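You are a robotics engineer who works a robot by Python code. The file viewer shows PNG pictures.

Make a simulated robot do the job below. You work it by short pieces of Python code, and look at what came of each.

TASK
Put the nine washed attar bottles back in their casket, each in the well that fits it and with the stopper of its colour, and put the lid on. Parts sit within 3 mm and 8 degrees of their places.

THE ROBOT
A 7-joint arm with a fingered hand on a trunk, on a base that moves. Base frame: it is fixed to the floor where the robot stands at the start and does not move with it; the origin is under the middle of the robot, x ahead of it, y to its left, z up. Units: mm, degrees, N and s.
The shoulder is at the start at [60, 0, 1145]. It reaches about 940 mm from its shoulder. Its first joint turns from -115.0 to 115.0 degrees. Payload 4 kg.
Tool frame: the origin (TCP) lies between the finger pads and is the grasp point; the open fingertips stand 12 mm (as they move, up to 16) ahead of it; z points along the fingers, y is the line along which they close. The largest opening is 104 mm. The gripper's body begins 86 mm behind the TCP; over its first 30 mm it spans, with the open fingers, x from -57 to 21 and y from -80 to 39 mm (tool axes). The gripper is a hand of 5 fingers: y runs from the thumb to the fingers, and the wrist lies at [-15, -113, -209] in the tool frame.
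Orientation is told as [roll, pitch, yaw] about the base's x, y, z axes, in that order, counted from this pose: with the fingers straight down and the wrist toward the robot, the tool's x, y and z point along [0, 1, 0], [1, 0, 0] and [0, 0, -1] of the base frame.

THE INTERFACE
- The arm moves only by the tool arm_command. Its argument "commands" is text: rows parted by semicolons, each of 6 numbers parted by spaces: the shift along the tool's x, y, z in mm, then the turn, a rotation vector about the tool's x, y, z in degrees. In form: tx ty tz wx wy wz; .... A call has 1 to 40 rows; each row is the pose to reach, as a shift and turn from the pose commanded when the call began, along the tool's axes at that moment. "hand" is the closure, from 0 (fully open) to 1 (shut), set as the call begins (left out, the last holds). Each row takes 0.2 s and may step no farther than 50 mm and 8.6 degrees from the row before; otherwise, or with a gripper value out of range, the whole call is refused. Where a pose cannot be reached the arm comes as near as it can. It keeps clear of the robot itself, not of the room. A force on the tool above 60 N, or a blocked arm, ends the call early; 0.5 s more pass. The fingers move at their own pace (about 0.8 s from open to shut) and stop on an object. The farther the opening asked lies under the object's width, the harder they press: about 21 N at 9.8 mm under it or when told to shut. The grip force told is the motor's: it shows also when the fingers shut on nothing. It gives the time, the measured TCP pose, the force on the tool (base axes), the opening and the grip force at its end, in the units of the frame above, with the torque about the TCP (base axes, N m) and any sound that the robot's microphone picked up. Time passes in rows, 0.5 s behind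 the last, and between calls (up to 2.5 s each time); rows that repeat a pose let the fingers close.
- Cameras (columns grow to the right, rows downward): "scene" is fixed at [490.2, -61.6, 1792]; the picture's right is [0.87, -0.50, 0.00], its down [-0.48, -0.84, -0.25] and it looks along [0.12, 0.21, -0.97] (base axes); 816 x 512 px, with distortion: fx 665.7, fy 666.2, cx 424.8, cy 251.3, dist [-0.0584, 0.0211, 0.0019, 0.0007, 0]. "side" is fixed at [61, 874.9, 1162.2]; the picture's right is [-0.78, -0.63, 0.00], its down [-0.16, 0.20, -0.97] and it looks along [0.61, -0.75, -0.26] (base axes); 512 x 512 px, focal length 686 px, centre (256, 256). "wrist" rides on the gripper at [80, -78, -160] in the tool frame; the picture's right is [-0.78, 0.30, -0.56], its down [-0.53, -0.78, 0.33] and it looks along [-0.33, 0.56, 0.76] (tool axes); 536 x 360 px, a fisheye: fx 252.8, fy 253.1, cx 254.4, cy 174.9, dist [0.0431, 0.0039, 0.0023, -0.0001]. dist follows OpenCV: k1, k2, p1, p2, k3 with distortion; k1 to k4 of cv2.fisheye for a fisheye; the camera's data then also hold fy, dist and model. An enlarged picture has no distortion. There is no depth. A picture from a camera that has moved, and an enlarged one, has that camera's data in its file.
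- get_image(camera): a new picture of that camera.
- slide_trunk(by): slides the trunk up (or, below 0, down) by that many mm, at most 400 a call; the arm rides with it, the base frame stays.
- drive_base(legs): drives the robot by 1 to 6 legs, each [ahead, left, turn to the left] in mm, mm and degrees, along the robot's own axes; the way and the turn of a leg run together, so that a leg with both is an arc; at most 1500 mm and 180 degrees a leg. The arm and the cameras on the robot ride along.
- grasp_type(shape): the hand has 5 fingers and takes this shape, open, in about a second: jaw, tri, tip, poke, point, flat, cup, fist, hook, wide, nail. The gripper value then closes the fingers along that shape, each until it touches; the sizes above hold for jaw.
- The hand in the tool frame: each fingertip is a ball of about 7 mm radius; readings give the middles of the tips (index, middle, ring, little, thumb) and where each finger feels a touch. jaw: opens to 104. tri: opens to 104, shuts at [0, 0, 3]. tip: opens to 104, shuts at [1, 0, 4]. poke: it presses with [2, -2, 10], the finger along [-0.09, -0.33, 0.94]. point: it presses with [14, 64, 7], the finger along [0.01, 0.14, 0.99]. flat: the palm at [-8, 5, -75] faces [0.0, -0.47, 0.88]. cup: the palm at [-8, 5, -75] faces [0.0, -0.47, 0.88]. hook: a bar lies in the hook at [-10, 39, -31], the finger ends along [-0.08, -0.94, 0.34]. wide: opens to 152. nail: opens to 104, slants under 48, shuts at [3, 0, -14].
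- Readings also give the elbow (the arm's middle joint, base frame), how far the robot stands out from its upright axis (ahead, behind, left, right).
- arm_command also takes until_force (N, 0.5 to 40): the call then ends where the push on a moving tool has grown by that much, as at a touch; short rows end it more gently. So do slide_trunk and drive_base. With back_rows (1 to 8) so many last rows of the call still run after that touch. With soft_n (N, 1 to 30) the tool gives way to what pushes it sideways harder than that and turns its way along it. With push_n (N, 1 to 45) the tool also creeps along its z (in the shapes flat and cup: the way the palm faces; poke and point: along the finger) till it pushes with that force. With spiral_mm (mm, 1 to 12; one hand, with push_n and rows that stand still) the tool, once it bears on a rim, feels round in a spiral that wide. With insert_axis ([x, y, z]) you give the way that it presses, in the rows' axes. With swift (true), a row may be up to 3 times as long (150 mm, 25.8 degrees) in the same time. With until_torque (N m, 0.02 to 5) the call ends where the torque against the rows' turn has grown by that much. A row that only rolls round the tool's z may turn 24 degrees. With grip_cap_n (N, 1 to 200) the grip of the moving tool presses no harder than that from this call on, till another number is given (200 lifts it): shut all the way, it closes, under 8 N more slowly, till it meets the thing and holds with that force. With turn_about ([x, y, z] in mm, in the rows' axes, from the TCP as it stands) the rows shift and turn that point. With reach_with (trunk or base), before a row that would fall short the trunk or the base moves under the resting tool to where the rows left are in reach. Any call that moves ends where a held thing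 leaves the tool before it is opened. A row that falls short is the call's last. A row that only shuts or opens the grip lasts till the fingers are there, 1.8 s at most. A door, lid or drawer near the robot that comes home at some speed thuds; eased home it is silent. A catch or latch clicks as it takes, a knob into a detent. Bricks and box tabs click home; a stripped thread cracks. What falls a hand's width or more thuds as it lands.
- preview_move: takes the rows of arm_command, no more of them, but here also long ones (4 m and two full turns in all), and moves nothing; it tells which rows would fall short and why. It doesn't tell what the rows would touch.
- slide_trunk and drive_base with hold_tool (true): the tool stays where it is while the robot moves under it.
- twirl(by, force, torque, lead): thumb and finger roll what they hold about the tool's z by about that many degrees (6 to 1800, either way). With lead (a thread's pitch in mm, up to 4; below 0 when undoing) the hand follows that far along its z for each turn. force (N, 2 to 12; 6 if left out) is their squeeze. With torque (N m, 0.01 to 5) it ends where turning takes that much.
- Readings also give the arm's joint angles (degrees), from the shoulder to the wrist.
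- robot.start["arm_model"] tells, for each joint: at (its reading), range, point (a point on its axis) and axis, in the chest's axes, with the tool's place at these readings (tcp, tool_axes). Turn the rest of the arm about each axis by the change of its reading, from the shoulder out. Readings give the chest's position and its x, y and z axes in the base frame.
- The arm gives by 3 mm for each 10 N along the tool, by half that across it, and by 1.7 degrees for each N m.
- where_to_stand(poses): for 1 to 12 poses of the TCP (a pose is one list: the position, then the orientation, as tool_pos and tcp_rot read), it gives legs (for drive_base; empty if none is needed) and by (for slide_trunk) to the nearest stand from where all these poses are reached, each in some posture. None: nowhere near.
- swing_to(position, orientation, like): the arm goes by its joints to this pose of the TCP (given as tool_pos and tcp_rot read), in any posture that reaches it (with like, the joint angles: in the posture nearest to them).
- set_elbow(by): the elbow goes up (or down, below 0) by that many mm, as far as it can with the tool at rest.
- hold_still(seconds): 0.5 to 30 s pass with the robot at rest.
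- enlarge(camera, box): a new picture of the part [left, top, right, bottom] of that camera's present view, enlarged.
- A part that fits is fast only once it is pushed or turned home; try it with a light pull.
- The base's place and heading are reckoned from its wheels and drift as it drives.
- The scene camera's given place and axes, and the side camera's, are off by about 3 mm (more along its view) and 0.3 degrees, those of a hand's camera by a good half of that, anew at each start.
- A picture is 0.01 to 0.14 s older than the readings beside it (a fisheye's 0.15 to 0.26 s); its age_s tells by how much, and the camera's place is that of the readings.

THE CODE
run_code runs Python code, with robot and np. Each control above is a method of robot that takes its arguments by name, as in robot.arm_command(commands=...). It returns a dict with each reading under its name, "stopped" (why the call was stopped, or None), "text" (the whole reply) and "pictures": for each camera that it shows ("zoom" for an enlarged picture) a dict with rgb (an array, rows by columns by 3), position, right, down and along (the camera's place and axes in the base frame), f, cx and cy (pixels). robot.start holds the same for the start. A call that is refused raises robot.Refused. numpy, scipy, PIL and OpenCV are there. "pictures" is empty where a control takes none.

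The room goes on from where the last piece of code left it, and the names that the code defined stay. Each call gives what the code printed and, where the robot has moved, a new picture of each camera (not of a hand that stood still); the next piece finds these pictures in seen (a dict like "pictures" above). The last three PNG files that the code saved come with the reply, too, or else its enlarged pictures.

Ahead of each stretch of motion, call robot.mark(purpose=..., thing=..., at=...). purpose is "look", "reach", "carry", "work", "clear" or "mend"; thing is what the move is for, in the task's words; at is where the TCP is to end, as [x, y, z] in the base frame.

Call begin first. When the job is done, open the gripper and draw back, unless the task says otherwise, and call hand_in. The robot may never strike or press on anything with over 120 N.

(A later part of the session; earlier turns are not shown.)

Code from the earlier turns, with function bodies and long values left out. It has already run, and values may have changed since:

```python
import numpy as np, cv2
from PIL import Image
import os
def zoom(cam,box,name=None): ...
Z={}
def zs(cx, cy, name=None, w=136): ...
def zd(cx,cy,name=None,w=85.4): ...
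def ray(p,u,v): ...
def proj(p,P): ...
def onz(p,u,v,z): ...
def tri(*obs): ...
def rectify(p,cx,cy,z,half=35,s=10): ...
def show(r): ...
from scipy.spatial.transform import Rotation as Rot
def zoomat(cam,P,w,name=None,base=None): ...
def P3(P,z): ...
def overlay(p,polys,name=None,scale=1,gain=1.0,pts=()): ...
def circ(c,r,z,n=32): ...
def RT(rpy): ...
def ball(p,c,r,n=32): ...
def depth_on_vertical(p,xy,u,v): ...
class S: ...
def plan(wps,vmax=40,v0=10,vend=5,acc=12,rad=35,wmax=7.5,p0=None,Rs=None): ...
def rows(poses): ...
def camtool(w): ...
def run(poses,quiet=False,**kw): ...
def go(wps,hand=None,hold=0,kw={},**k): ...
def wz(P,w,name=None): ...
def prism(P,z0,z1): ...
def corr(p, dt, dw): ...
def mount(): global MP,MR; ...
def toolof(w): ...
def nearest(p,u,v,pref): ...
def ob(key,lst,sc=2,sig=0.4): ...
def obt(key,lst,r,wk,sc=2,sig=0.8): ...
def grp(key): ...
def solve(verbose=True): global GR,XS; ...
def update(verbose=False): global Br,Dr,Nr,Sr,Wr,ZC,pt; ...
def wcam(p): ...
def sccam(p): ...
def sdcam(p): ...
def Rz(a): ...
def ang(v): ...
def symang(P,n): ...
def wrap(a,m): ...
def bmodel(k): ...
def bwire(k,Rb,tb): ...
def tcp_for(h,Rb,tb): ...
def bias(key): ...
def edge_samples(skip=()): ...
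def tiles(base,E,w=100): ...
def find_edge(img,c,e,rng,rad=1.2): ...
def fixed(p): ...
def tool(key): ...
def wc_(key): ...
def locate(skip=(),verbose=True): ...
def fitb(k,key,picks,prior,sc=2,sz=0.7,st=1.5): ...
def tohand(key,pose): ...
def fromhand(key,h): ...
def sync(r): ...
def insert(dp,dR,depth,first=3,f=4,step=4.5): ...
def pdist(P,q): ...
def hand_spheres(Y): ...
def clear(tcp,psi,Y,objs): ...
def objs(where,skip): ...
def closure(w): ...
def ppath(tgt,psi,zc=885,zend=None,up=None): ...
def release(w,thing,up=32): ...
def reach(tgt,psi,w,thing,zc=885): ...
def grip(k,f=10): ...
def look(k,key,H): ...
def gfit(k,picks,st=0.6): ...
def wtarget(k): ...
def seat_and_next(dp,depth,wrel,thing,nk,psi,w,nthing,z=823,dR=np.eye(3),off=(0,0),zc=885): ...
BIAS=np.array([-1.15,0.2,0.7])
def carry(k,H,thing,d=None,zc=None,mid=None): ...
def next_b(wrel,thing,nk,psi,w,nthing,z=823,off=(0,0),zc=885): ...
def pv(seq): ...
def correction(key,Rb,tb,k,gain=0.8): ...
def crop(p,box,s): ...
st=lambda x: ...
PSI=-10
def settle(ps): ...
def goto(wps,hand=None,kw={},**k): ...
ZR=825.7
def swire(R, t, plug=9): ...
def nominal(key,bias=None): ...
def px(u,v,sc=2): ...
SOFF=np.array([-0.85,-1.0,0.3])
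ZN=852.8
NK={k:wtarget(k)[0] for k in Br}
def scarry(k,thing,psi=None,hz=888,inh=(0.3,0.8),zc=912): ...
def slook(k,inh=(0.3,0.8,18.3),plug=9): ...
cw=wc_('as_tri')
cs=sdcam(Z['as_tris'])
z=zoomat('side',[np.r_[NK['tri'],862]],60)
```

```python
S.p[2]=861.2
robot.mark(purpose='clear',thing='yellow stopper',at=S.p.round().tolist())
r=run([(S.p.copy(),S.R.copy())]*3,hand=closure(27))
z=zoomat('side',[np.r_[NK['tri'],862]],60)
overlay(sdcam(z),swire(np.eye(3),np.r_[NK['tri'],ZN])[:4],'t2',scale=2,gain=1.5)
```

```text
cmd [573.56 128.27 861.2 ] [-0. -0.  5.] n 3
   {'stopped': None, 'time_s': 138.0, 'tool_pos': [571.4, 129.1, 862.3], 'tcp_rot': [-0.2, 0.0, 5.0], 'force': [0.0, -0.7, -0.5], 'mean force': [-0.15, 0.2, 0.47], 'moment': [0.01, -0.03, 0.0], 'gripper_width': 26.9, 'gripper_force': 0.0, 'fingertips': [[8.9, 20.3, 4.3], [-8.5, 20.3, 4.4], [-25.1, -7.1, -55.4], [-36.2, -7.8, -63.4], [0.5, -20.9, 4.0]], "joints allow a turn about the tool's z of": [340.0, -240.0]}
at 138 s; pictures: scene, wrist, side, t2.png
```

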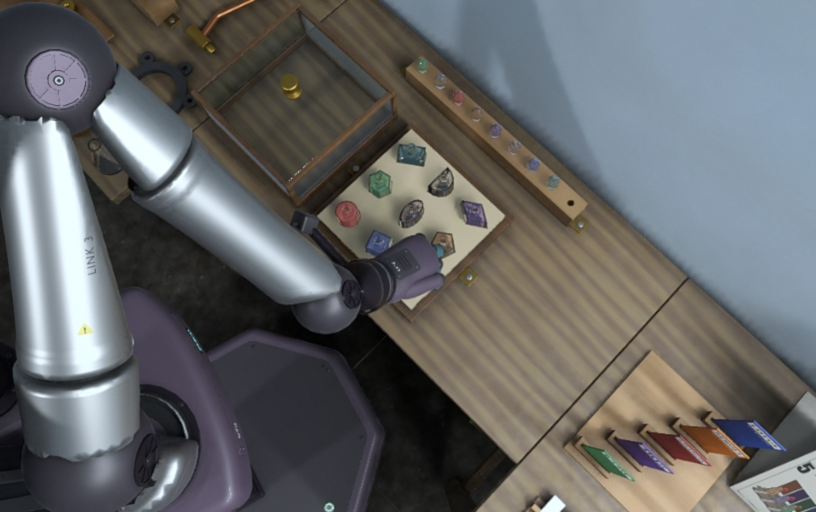

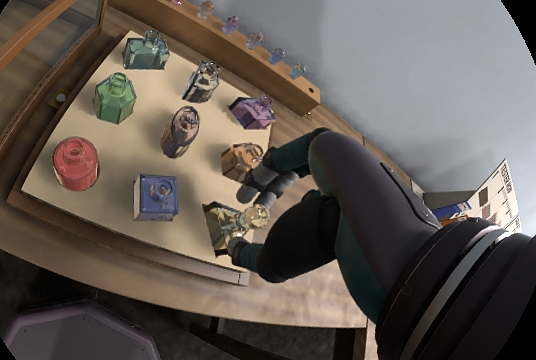

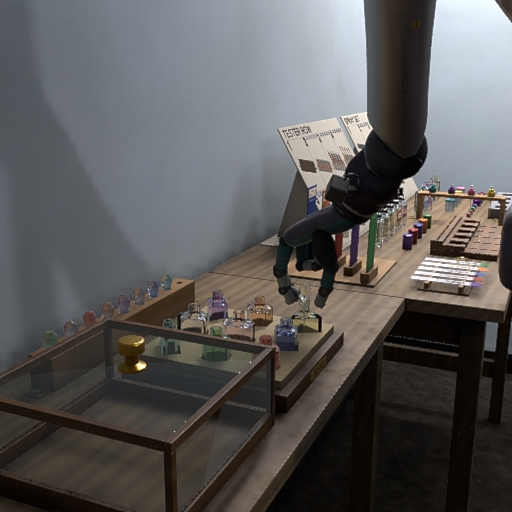

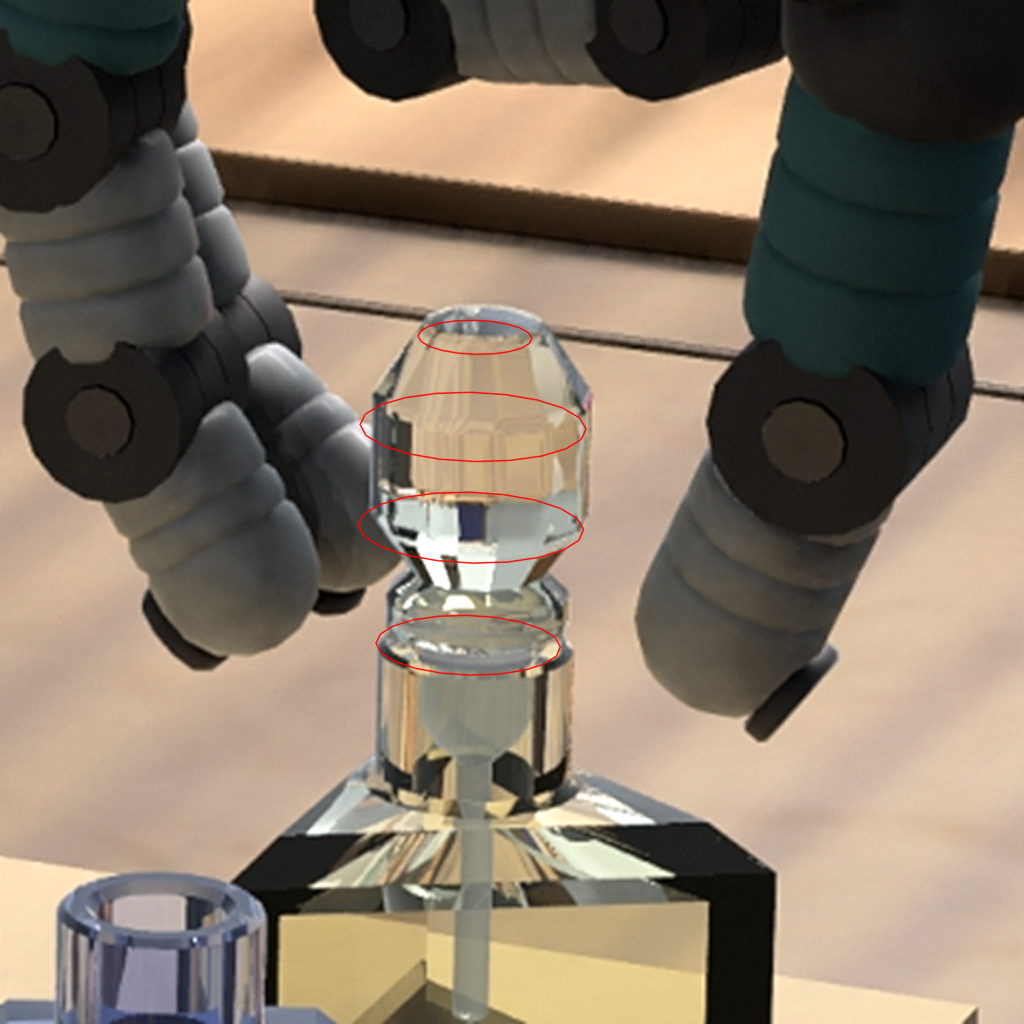

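```python
def big(z,name,g=1.3,s=2): Image.fromarray(cv2.resize(np.clip(z['rgb']*g,0,255).astype(np.uint8),None,fx=s,fy=s,interpolation=cv2.INTER_CUBIC)).save(name+'.png')
z=zoomat('side',[np.r_[NK['tri'],856]],30); Z['x3']=z; big(z,'t1')
z=zoomat('side',[np.r_[Sr[7][:2],830]],30); Z['x4']=z; big(z,'t2',1.6)
z=zoomat('wrist',[np.r_[NK['tri'],858]],60); Z['x5']=z; big(z,'t3',1.2)
```

```text
at 138 s; pictures: t1.png, t2.png, t3.png
```

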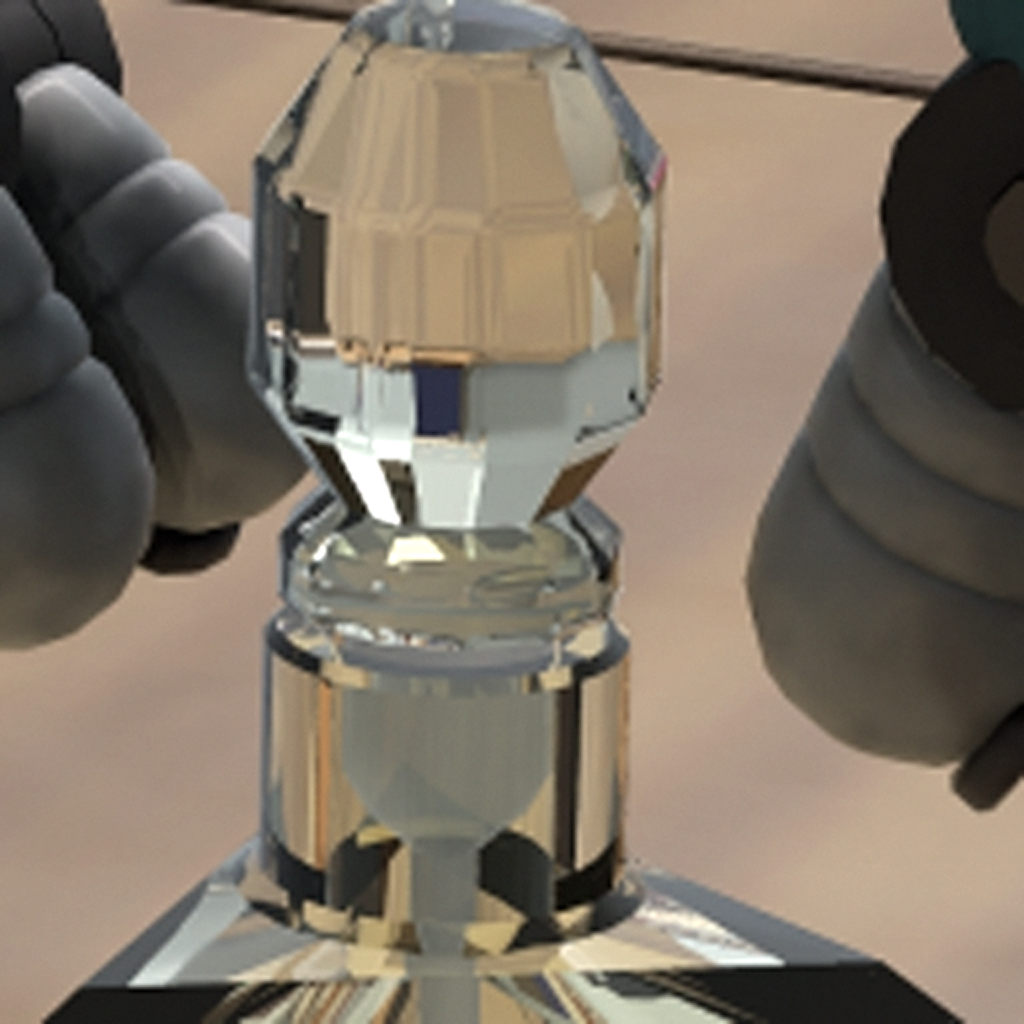

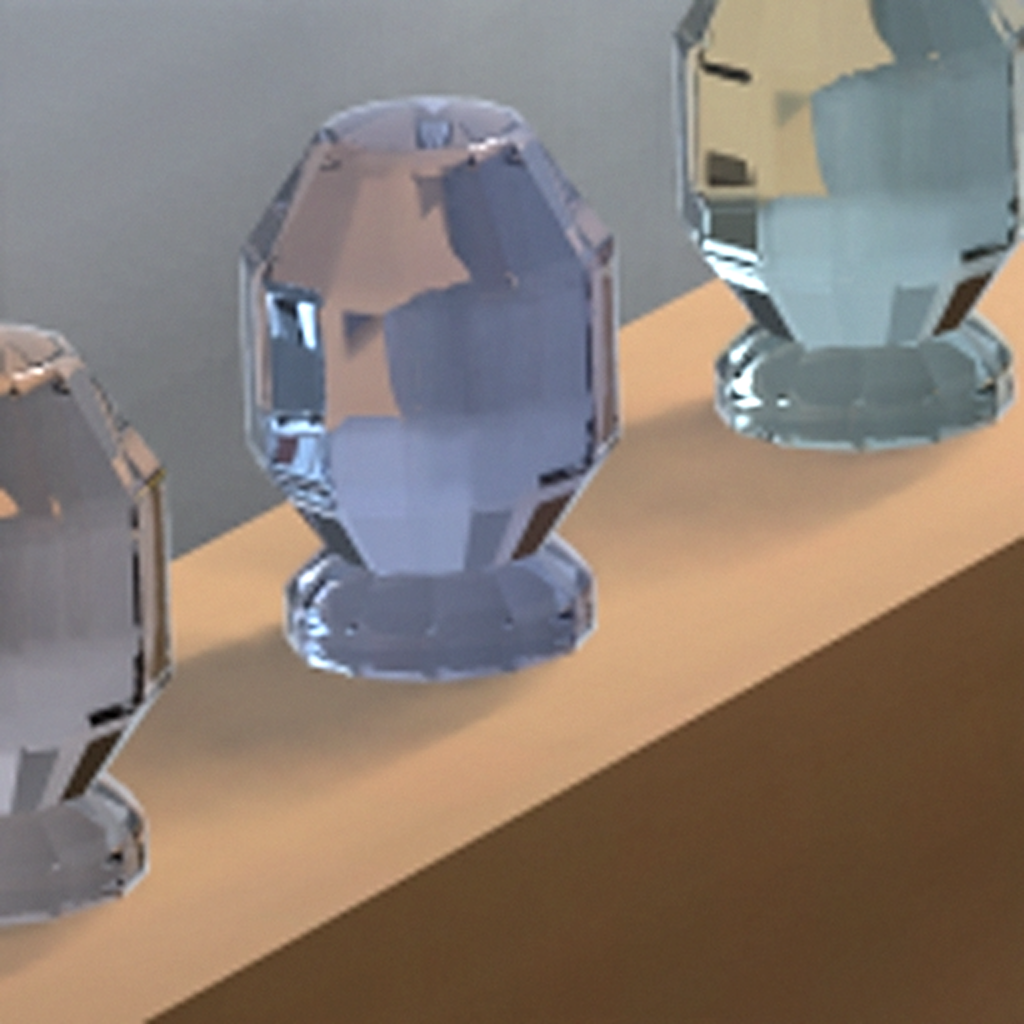

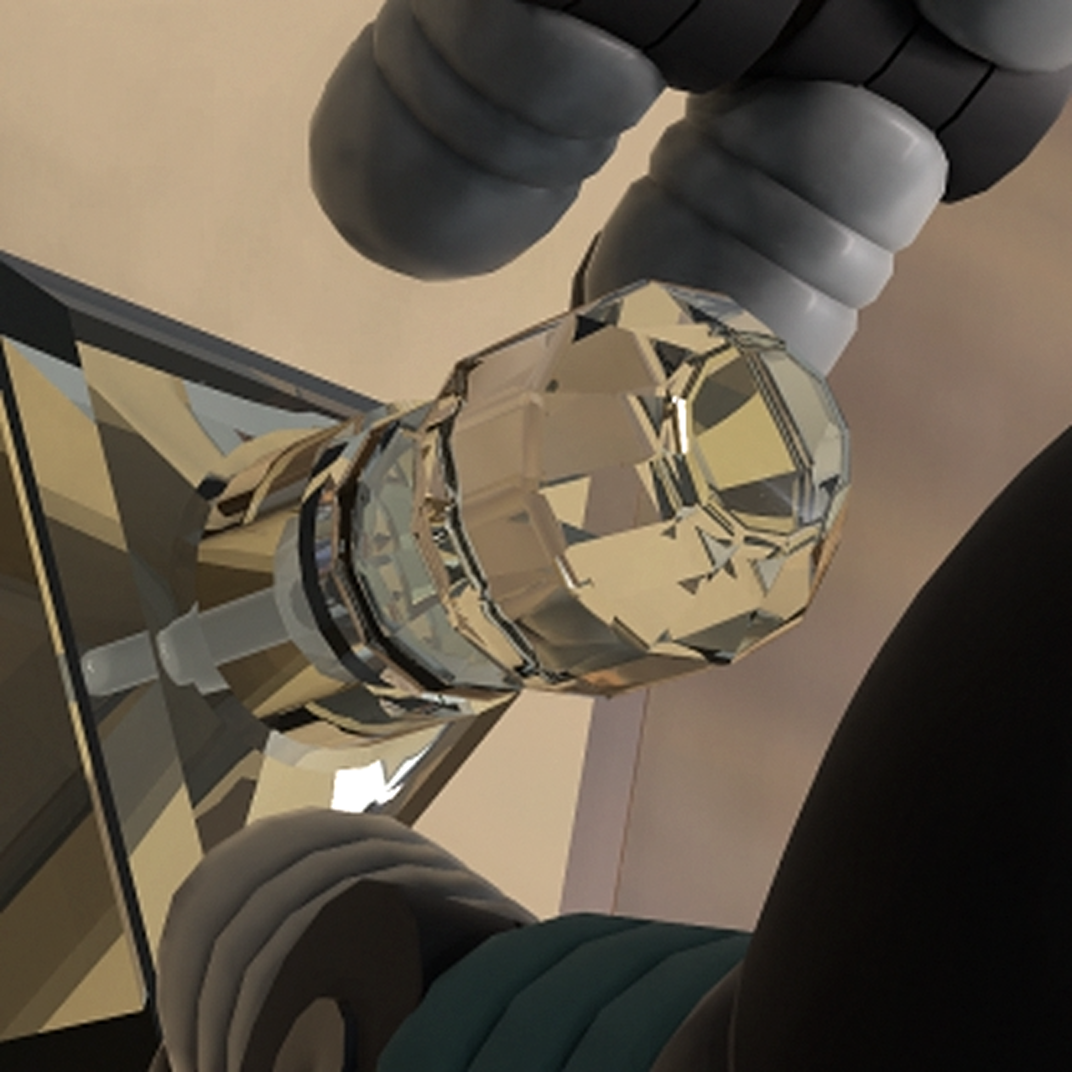

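```python
SN={9:('tri','yellow'),8:('rect','teal'),7:('sq','blue'),6:('oval','pink'),5:('rh','purple'),4:('pent','amber'),3:('round','red'),2:('half','clear'),1:('hex','green')}
def sreach(i,psi=None,lift=None,off=(0,0,0)):
    psi=PSI if psi is None else psi
    tgt=np.r_[Sr[i][:2],843.7]+RT([0,0,psi])@[-0.3,-0.3,0]
    robot.mark(purpose='reach',thing=SN[i][1]+' stopper',at=tgt.round().tolist())
    t=tgt+SOFF-BIAS+off
    a=S.p.copy(); d=t[:2]-a[:2]; d/=np.linalg.norm(d); zc=max(905,a[2]+5)
    wps=[(np.r_[a[:2]+12*d,zc],S.R),(np.r_[t[:2]-4*d,zc-5],psi),(t+[0,0,22],psi),(t,psi)]
    r=goto(wps,rad=18,v0=16,vend=3,acc=7)
    return r,tgt
def sgrip(i,tgt):
    r=run([(S.p,S.R)]*3,hand=1.0,grip_cap_n=8)
    key='gs%d'%i; Z[key]=wz([tgt],70); c=nominal(key,BIAS*[1,1,0.3])
    overlay(c,swire(np.eye(3),np.r_[Sr[i][:2]+SOFF[:2],ZR])[:4],'t1',scale=1.5,gain=1.3)
    return r
robot.mark(purpose='clear',thing='yellow stopper',at=[576,127,897])
r=run([(S.p+d_,S.R.copy()) for d_ in ([1.5,-0.7,4],[2.5,-1.2,14],[2.5,-1.2,35])],quiet=True)
r,tgt=sreach(8,off=(0,-0.5,0))
if not r['stopped'] and np.linalg.norm(np.array(r['tool_pos'])-S.p)<4.5: r=sgrip(8,tgt)
```

```text
cmd [833.39 142.16 843.3 ] [  0.   0. -10.] n 13
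   {'stopped': None, 'time_s': 142.6, 'tool_pos': [831.1, 142.1, 843.3], 'tcp_rot': [0.0, 0.3, -9.6], 'force': [0.4, -0.3, -0.6], 'moment': [-0.02, 0.0, 0.0], 'gripper_width': 26.9, 'gripper_force': 0.0, 'fingertips': [[8.9, 20.3, 4.3], [-8.5, 20.3, 4.4], [-25.1, -7.1, -55.4], [-36.2, -7.8, -63.4], [0.5, -20.9, 4.0]], "joints allow a turn about the tool's z of": [100.0, -20.0]}
[-6.4, 59.1, 3.7, 81.5, 104.8, -13.7, -92.6]
cmd [833.39 142.16 843.3 ] [  0.   0. -10.] n 3
   {'stopped': None, 'time_s': 144.2, 'tool_pos': [831.3, 142.2, 843.3], 'tcp_rot': [0.0, 0.2, -9.6], 'force': [0.6, 1.4, 0.3], 'mean force': [0.46, 0.1, 0.49], 'moment': [0.0, 0.0, 0.04], 'gripper_width': 8.9, 'gripper_force': 6.7, 'fingertips': [[9.9, 10.2, 5.1], [-9.1, 11.0, 3.9], [-24.0, -7.5, -61.6], [-35.4, -7.8, -66.4], [-0.7, -14.3, 3.1]], 'touch': [[6.8, 5.6, 5.3], [-5.8, 6.6, 4.3], None, None, [1.7, -8.5, 2.6]], "joints allow a turn about the tool's z of": [100.0, -20.0]}
at 144 s; pictures: scene, wrist, side, t1.png
```

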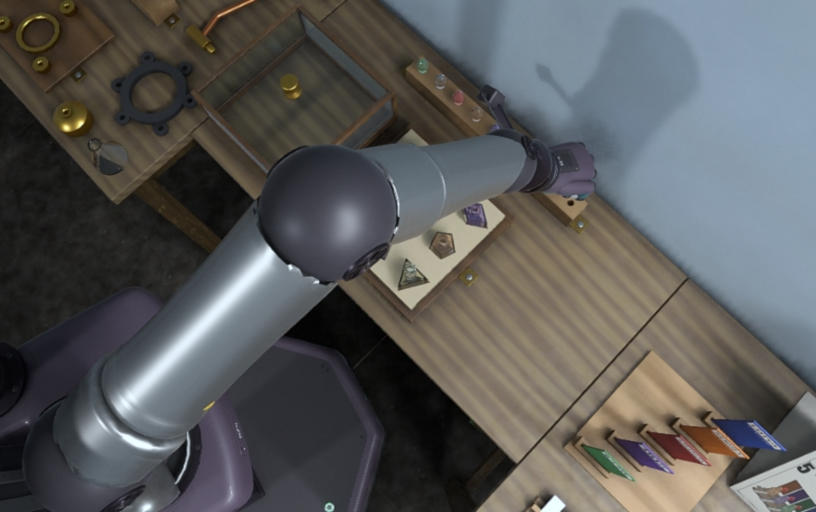

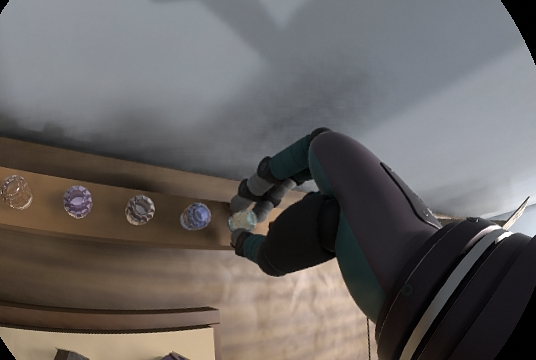

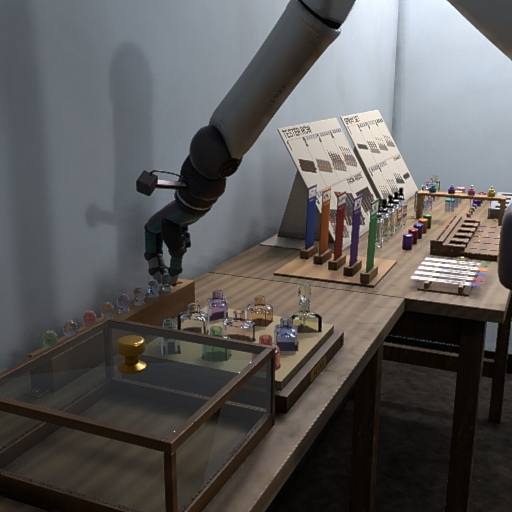

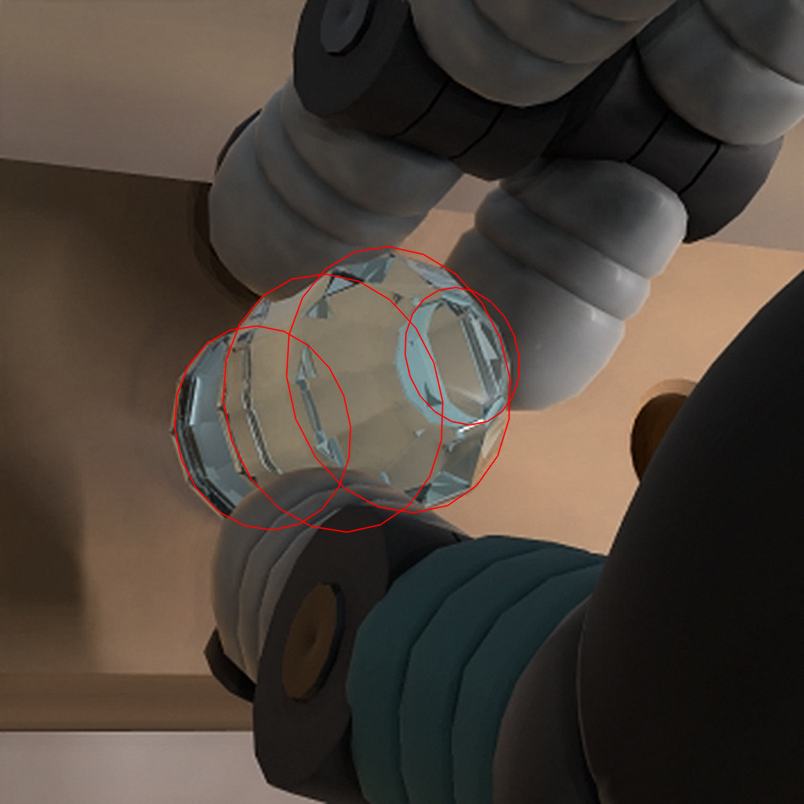

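```python
def swire(R,t,plug=9):
    L=[circ((0,0),r_,z_,20)@R.T+t for r_,z_ in[(4.6,26.3),(9.15,18.7),(9.15,10.1),(7.5,0)]]
    return L+[circ((0,0),1.5,-33,12)@R.T+t,np.array([[0,0,-33.],[0,0,-9]])@R.T+t]
def scarry(k,thing,psi=None,hz=911.5,inh=(0.4,0.2),zc=946):
    psi=PSI if psi is None else psi
    p=np.r_[NK[k],hz]-RT([0,0,psi])@np.r_[inh,0]-BIAS
    robot.mark(purpose='carry',thing=thing,at=np.r_[NK[k],872].round().tolist())
    up=[(S.p+[0,0,h],S.R.copy()) for h in (4,11,21,34,50)]
    a=S.p+[0,0,50]
    ps=up+settle(plan([(np.r_[a[:2],zc],S.R),(np.r_[p[:2],zc],psi),(p,psi)],rad=22,v0=22,acc=9,vend=3,p0=a))
    ps+=[ps[-1]]
    t=robot.preview_move(commands=rows(ps))['text']
    assert 'every row is in reach' in t,t
    r=run(ps); print(r['joint angles']); return r
def slook(k,inh=(0.4,0.2,18.3)):
    key='as_'+k; Z[key]=wz([np.r_[NK[k],880]],84); locate()
    p,R=tool(key); t=p+R@np.array(inh); print('tool-cmd',p-S.p,'stopper',t,'neck',NK[k])
    G=[(circ(NK[k],8,ZN),(0,255,0))]
    a=overlay(wc_(key),swire(np.eye(3),t)[0:1]+swire(np.eye(3),t)[3:5]+G,'t1',scale=2,gain=1.2)
    z=zoomat('side',[np.r_[NK[k],885]],70); Z[key+'s']=z
    b=overlay(sdcam(z),swire(np.eye(3),t)[0:1]+swire(np.eye(3),t)[3:5]+G,'t2',scale=2,gain=1.4)
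    return t
r=scarry('rect','teal stopper')
t=slook('rect')
```

```text
cmd [672.38 292.9  910.8 ] [ -0.  -0. -10.] n 18
   {'stopped': None, 'time_s': 148.2, 'tool_pos': [669.5, 292.9, 912.4], 'tcp_rot': [0.0, 0.3, -9.6], 'force': [0.7, 0.0, -0.5], 'moment': [0.01, 0.02, 0.0], 'gripper_width': 8.9, 'gripper_force': 7.5, 'fingertips': [[8.9, 9.6, 5.1], [-9.5, 10.9, 2.7], [-25.5, -4.0, -65.8], [-36.3, -6.1, -70.2], [-0.7, -14.3, 3.1]], 'touch': [[6.1, 7.0, 4.8], [-5.4, 8.0, 3.4], None, None, [-0.4, -9.0, 3.0]], "joints allow a turn about the tool's z of": [310.0, -230.0]}
[-27.8, 40.6, 6.5, 105.3, 98.3, -27.9, -65.5]
locate [0.28 0.6  0.97 0.01 0.01 0.28] n 138 inl 91 med 0.23 {'deck': 35, 'rect': 3, 'hex': 10, 'half': 2, 'sq': 3, 'rh': 0, 'pent': 5, 'tri': 19, 'round': 4, 'oval': 10}
tool-cmd [-2.02  0.39  1.95] stopper [670.6  293.66 894.44] neck [671.5  293.46]
at 148 s; pictures: scene, wrist, side, t1.png, t2.png
```

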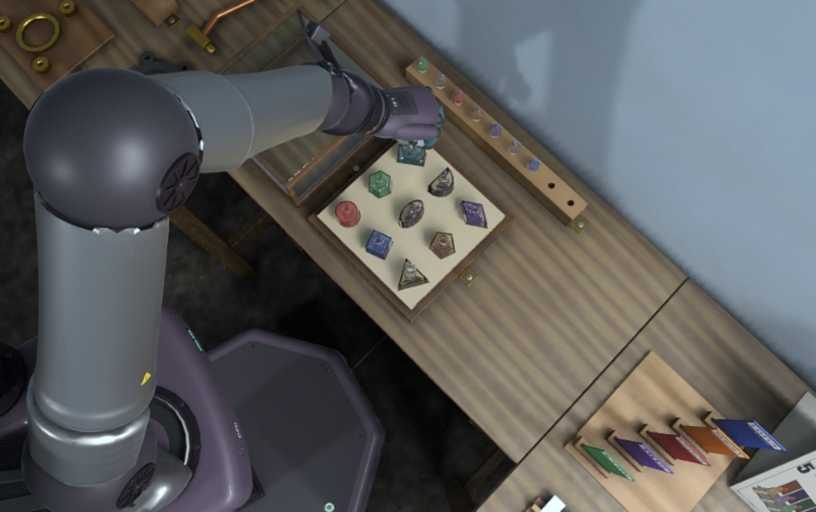

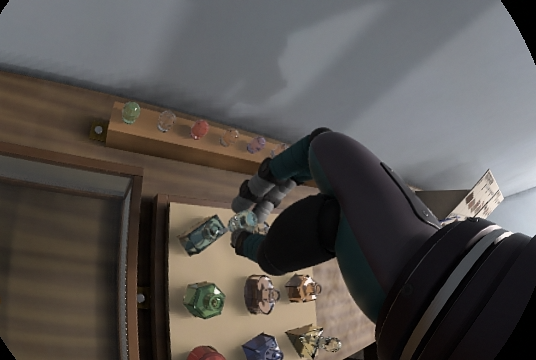

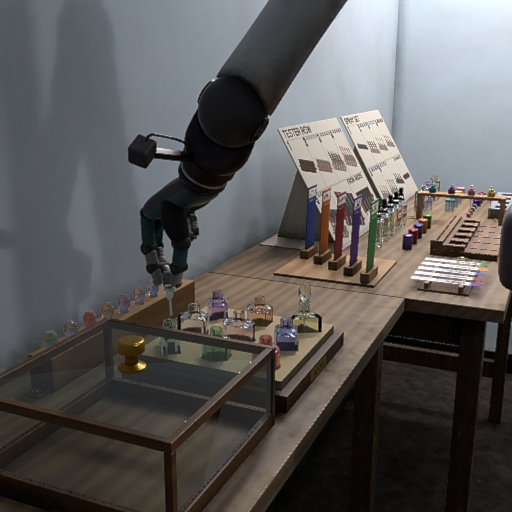

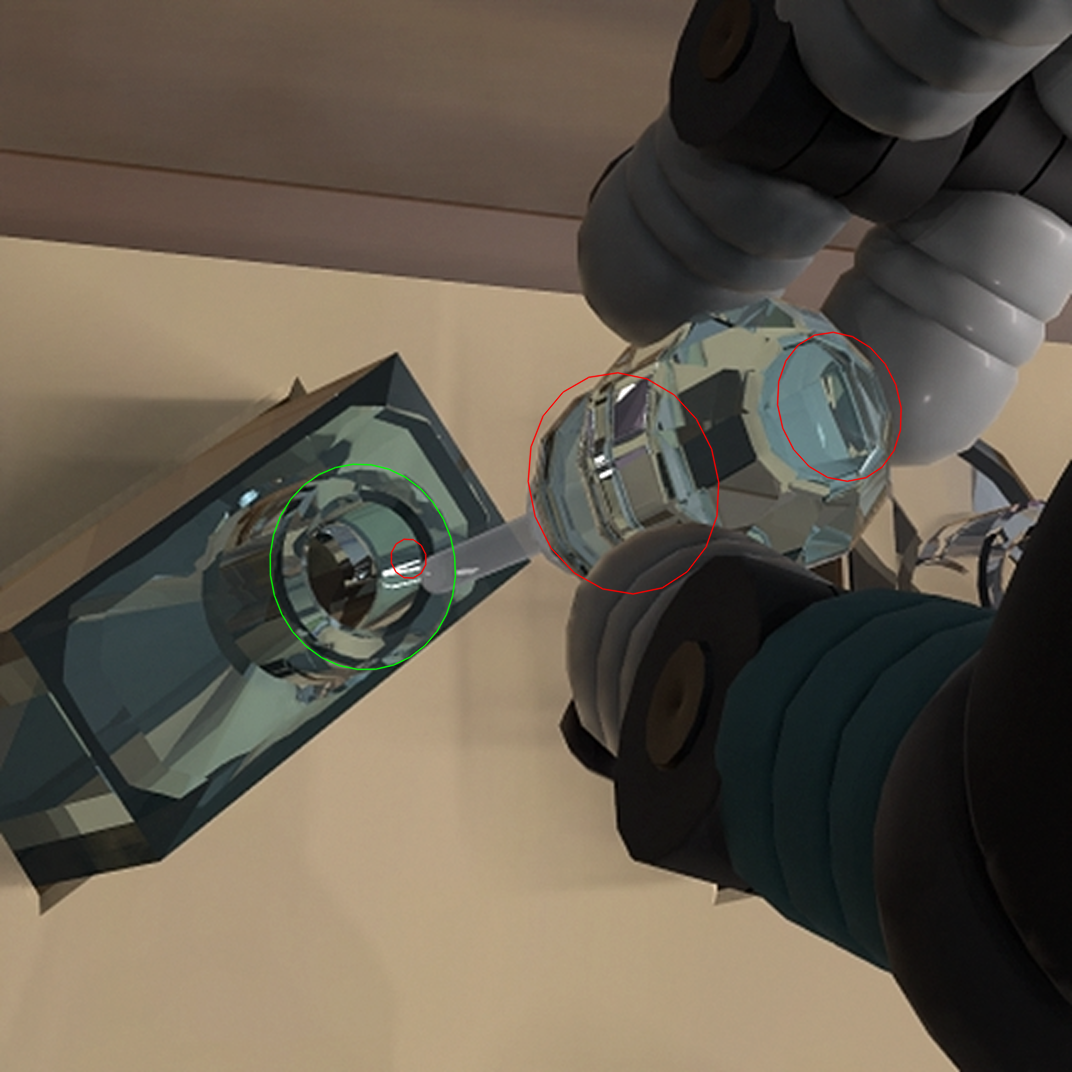

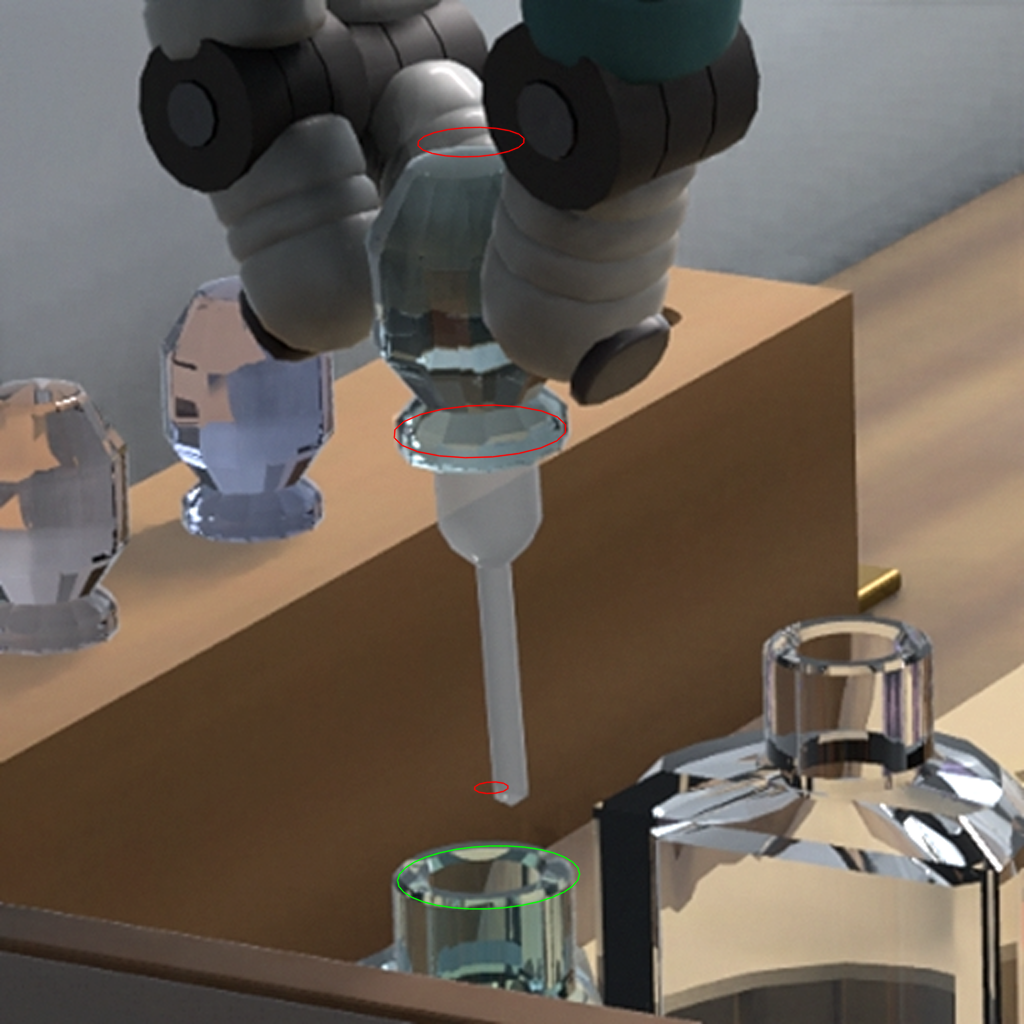

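```python
def splan(k,tipw,tips_,topw,tops,nw,ns):
    key='as_'+k; cw=wc_(key); cs=sdcam(Z[key+'s'])
    tip,e1=tri((cw,*px(*tipw)),(cs,*px(*tips_))); top,e2=tri((cw,*px(*topw)),(cs,*px(*tops))); nk,e3=tri((cw,*px(*nw)),(cs,*px(*ns)))
    ax=(top-tip);L=np.linalg.norm(ax);ax/=L
    v=np.cross(ax,[0,0,1]); dR=Rot.from_rotvec(v).as_matrix(); p,_=tool(key)
    tip2=p+dR@(tip-p); top2=p+dR@(top-p); dp=(nk-tip2)[:2]
    print('tip',tip,'top',top,'neck',nk,e1,e2,e3,'L %.1f tilt %.1f'%(L,np.degrees(np.linalg.norm(v))),'dp',dp,'gap',tip2[2]-nk[2],'down to yellow height',top2[2]-880.4)
    return dp,dR,top2[2]-880.4
dp,dR,dep=splan('rect',(441,575),(511,792),(824,408),(459,162),(357,567),(484,876))
def sinsert(dp,dR,dep,extra=0,f=4):
    p0=S.p.copy(); R=dR@S.R
    zs_=[1.0,4]+list(np.linspace(4,dep-3,int(np.ceil((dep-7)/4.8))+1)[1:])+[dep-1.2,dep]+([dep+extra/2,dep+extra] if extra else [])
    ps=[(p0+np.r_[dp,-z],R) for z in zs_]; ps+=[ps[-1]]
    t=robot.preview_move(commands=rows(ps))['text']; assert 'every row is in reach' in t,t
    r=run(ps,until_force=f)
    if r['stopped']:
        S.p[2]=r['tool_pos'][2]-BIAS[2]; print('stopped; down by',p0[2]-S.p[2])
    return r
if np.linalg.norm(dp)<4:
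    r=sinsert(dp,dR,dep,extra=2.6,f=6)
    z=zoomat('side',[np.r_[NK['rect'],862]],45); overlay(sdcam(z),swire(np.eye(3),np.r_[NK['rect'],ZN+1.3])[:4],'t2',scale=2,gain=1.5)
```

```text
tip [670.83 290.46 860.18] top [671.02 294.14 919.07] neck [671.11 294.25 853.23] [0.44, 0.44] [0.46, 0.46] [0.09, 0.09] L 59.0 tilt 3.6 dp [0.11 0.51] gap 6.869592750710353 down to yellow height 38.70888240741681
cmd [672.49 293.42 869.49] [ 3.55  0.44 -9.99] n 14
   {'stopped': None, 'time_s': 151.4, 'tool_pos': [670.2, 293.7, 872.0], 'tcp_rot': [3.6, 0.3, -9.6], 'force': [-0.1, -1.5, 2.3], 'moment': [0.0, -0.01, -0.01], 'gripper_width': 9.1, 'gripper_force': 7.8, 'fingertips': [[8.9, 9.6, 5.1], [-9.5, 10.9, 2.7], [-25.5, -4.0, -65.8], [-36.3, -6.1, -70.2], [0.5, -14.4, 2.8]], 'touch': [[5.6, 5.7, 4.4], [-5.3, 6.8, 4.6], None, None, [0.9, -9.6, 2.7]], "joints allow a turn about the tool's z of": [310.0, -240.0], 'heard': 'snap'}
at 151 s; pictures: scene, wrist, side, t2.png
```

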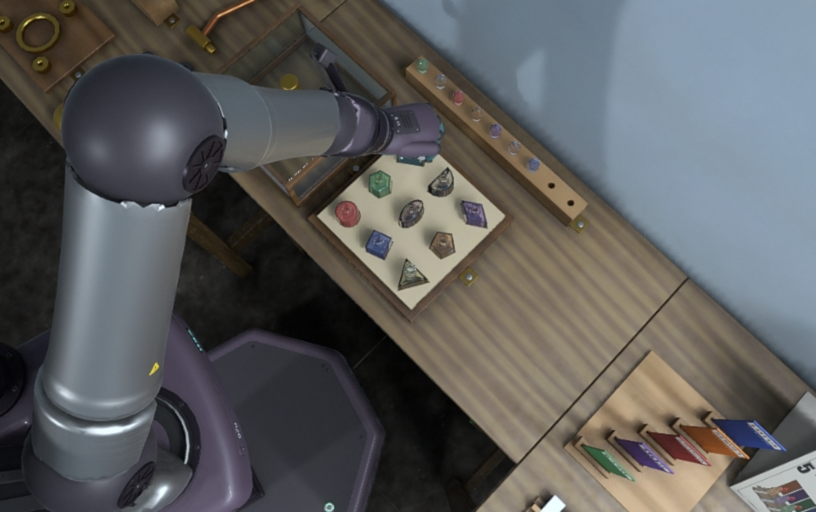

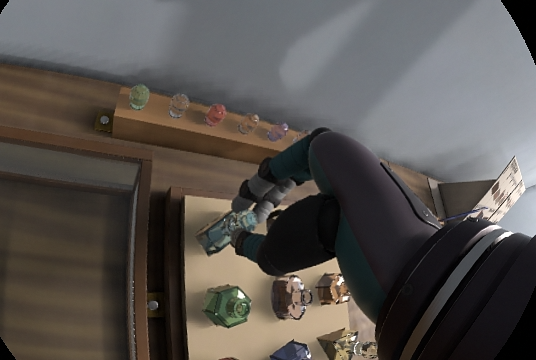

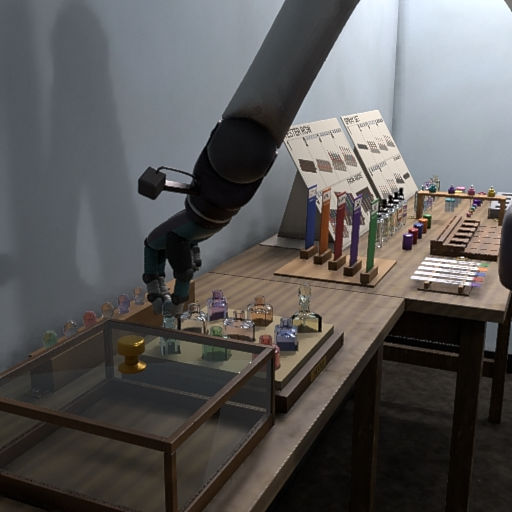

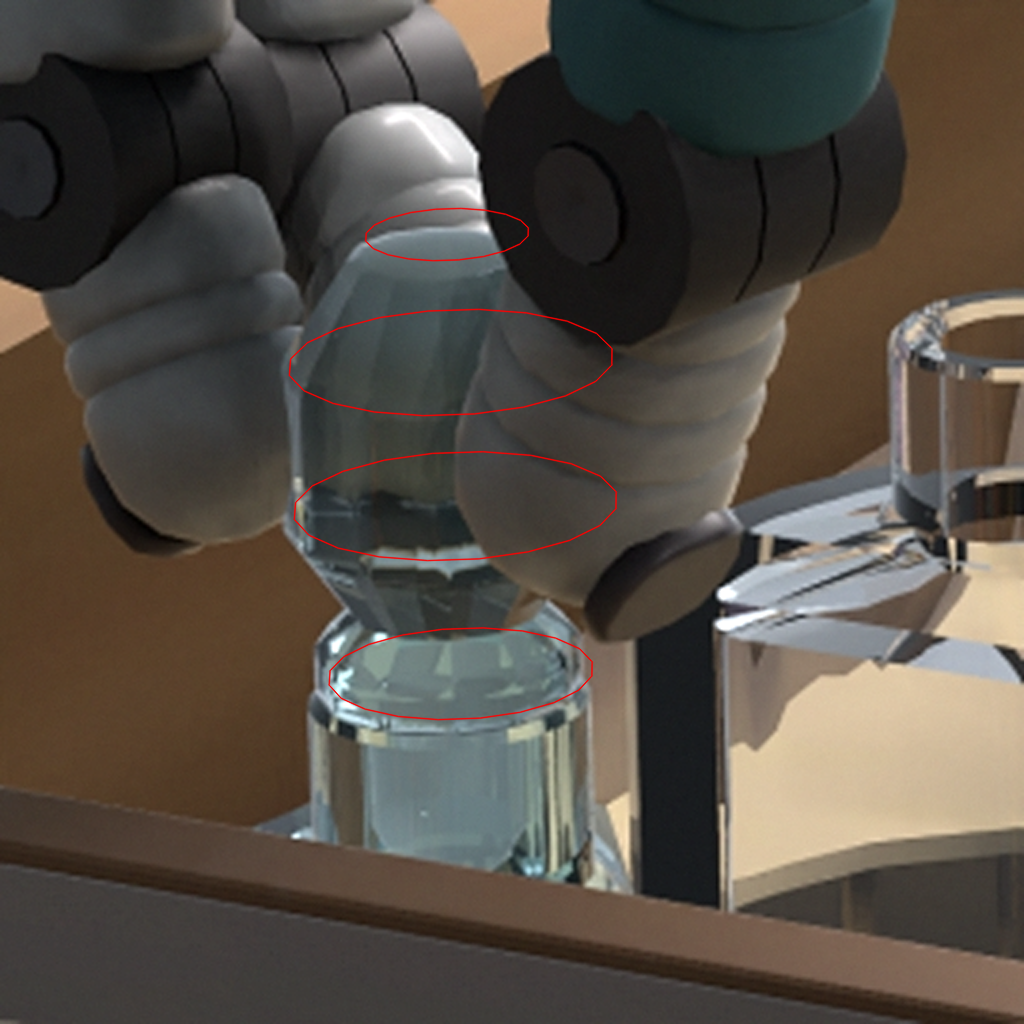

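```python
robot.mark(purpose='work',thing='teal stopper',at=(S.p+[0,0,5]).round().tolist())
p0=S.p.copy()
r=run([(p0+[0,0,h],S.R.copy()) for h in (2.5,5,5)])
z=zoomat('side',[np.r_[NK['rect'],850]],60); overlay(sdcam(z),[circ(NK['rect'],8,ZN)],'t2',scale=2,gain=1.5)
```

```text
cmd [672.49 293.42 874.49] [ 3.55  0.44 -9.99] n 3
   {'stopped': None, 'time_s': 152.4, 'tool_pos': [670.6, 293.7, 875.7], 'tcp_rot': [3.7, 0.4, -9.6], 'force': [-0.9, -0.4, -0.8], 'moment': [-0.03, 0.02, 0.03], 'gripper_width': 8.7, 'gripper_force': 7.6, 'fingertips': [[8.9, 9.6, 5.1], [-9.5, 10.9, 2.7], [-25.5, -4.0, -65.8], [-36.3, -6.1, -70.2], [-0.2, -14.5, 3.6]], 'touch': [[5.1, 6.7, 4.3], [-4.4, 7.4, 3.8], None, None, [-0.1, -9.5, 1.5]], "joints allow a turn about the tool's z of": [310.0, -240.0]}
at 152 s; pictures: scene, wrist, side, t2.png
```

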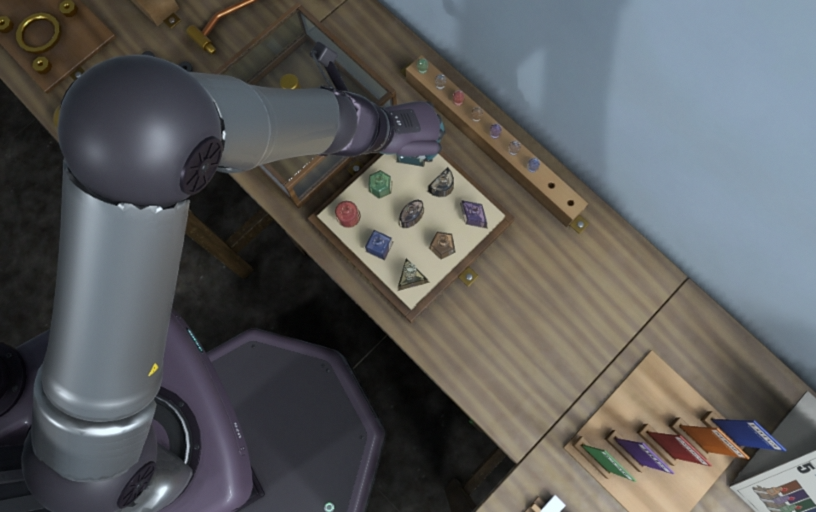

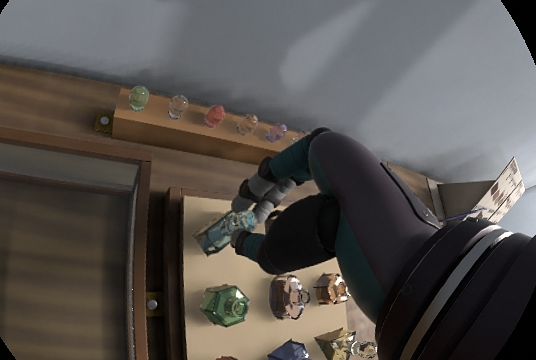

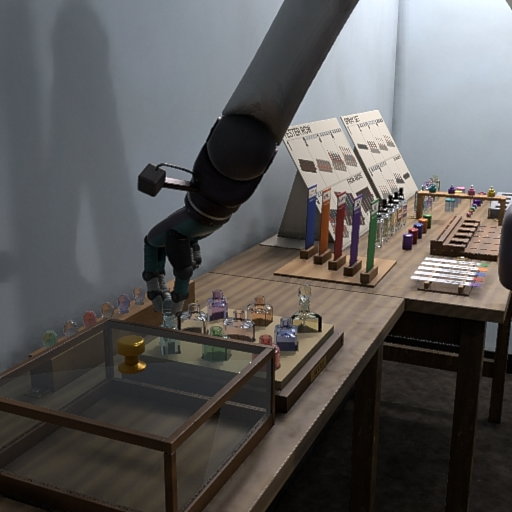

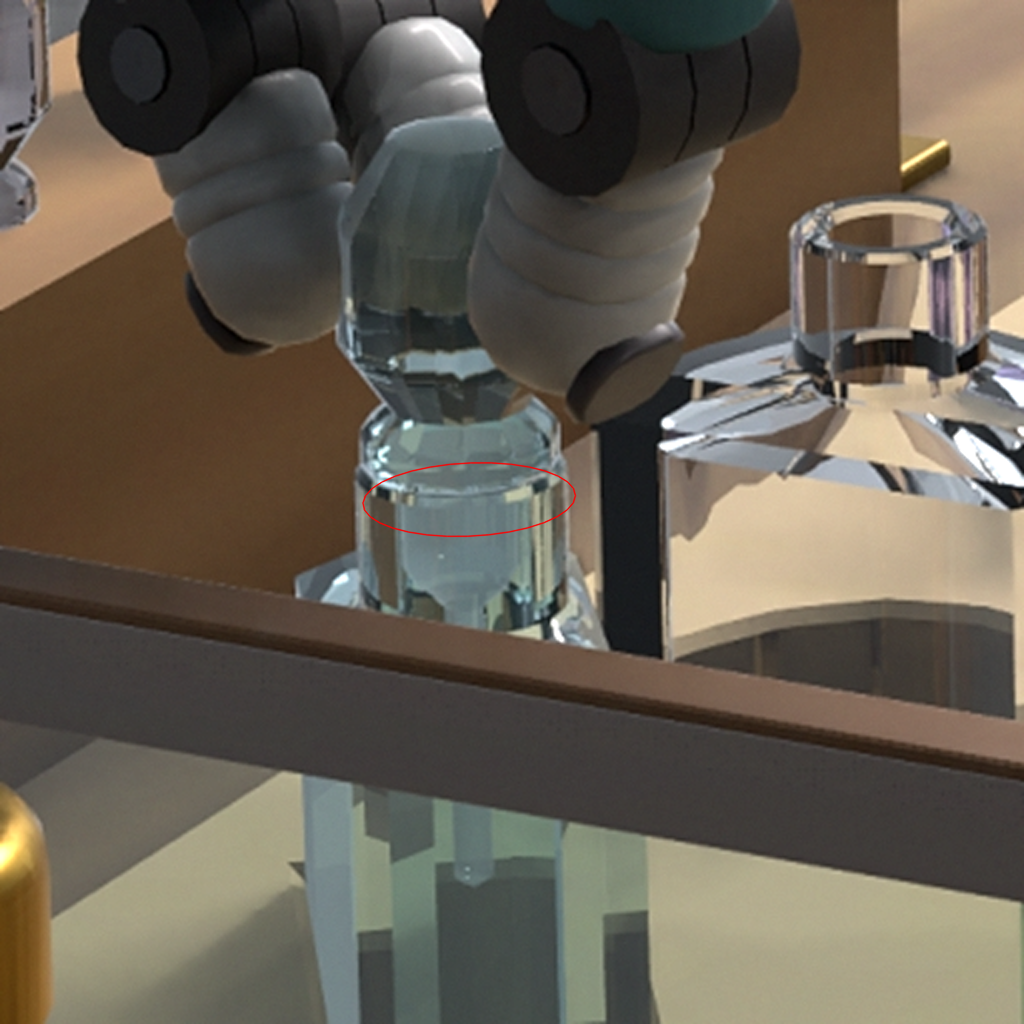

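```python
r=run([(p0+[0,0,h],S.R.copy()) for h in (2.8,1.0)],quiet=True); print(r['force'],r['tool_pos'])
def srelease(thing): 
    r=release(26.5,thing,up=28); 
    if r.get('heard'): print('heard',r['heard'])
    return r
def fetch(i,psi=None,psi2=None):
    r,tgt=sreach(i,psi,off=(0,-0.3,0))
    assert not r['stopped'] and np.linalg.norm(np.array(r['tool_pos'])-S.p)<4.5
    r=sgrip(i,tgt); os.replace('t1.png','g.png')
    tc=r.get('touch'); assert tc and all(tc[j] is not None for j in (0,1,4)) and 6<r['gripper_width']<13, 'grip'
    r=scarry(SN[i][0],SN[i][1]+' stopper',psi2)
    os.remove('g.png')
    return slook(SN[i][0])
srelease('teal stopper')
t=fetch(7)
```

```text
[0.5, -0.2, 1.1] [669.9, 293.6, 872.6]
cmd [822.76 180.44 843.3 ] [ -0.  -0. -10.] n 12
   {'stopped': None, 'time_s': 158.1, 'tool_pos': [819.8, 181.3, 845.0], 'tcp_rot': [0.1, 0.1, -9.9], 'force': [-0.9, -0.7, 0.1], 'moment': [0.0, 0.0, 0.02], 'gripper_width': 25.3, 'gripper_force': 0.1, 'fingertips': [[9.0, 19.8, 3.8], [-8.9, 20.6, 4.3], [-24.9, -6.7, -55.6], [-36.0, -8.3, -61.0], [0.0, -20.2, 2.9]], "joints allow a turn about the tool's z of": [100.0, -20.0]}
[-9.9, 58.7, 4.9, 82.4, 101.6, -17.0, -86.3]
cmd [822.76 180.44 843.3 ] [ -0.  -0. -10.] n 3
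   {'stopped': None, 'time_s': 159.8, 'tool_pos': [820.0, 181.4, 844.9], 'tcp_rot': [0.1, 0.0, -9.8], 'force': [-0.5, 0.6, 0.7], 'mean force': [0.38, -0.07, 0.04], 'moment': [0.0, -0.01, -0.01], 'gripper_width': 8.4, 'gripper_force': 5.3, 'fingertips': [[9.4, 12.2, 5.0], [-7.8, 11.7, 3.7], [-25.0, -7.4, -61.8], [-36.3, -7.7, -67.3], [-1.0, -13.9, 3.2]], 'touch': [[6.6, 8.5, 4.7], [-4.3, 7.7, 3.8], None, None, [1.5, -7.7, 2.7]], "joints allow a turn about the tool's z of": [100.0, -20.0]}
cmd [558.9  192.34 910.8 ] [ -0.  -0. -10.] n 19
   {'stopped': None, 'time_s': 163.8, 'tool_pos': [557.2, 192.7, 910.9], 'tcp_rot': [0.1, 0.1, -9.9], 'force': [-0.2, 0.9, -0.9], 'moment': [0.0, -0.01, 0.01], 'gripper_width': 8.2, 'gripper_force': 7.9, 'fingertips': [[9.4, 11.3, 3.9], [-9.6, 11.3, 4.1], [-25.8, -5.1, -65.2], [-37.0, -5.1, -70.1], [1.1, -12.7, 2.7]], 'touch': [[5.7, 8.2, 3.8], [-5.0, 8.2, 4.1], None, None, [1.3, -8.1, 3.0]], "joints allow a turn about the tool's z of": [310.0, -260.0]}
[-19.5, 28.4, 9.6, 133.4, 64.2, -28.5, -31.9]
locate [ 1.54  0.62  2.96 -0.   -0.01  0.17] n 197 inl 132 med 0.29 {'deck': 66, 'rect': 15, 'hex': 11, 'half': 16, 'sq': 1, 'rh': 7, 'pent': 4, 'tri': 2, 'round': 1, 'oval': 9}
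tool-cmd [-1.34  0.54  3.14] stopper [557.82 193.24 895.64] neck [558.02 192.9 ]
at 164 s; pictures: scene, wrist, side, t1.png, t2.png
```

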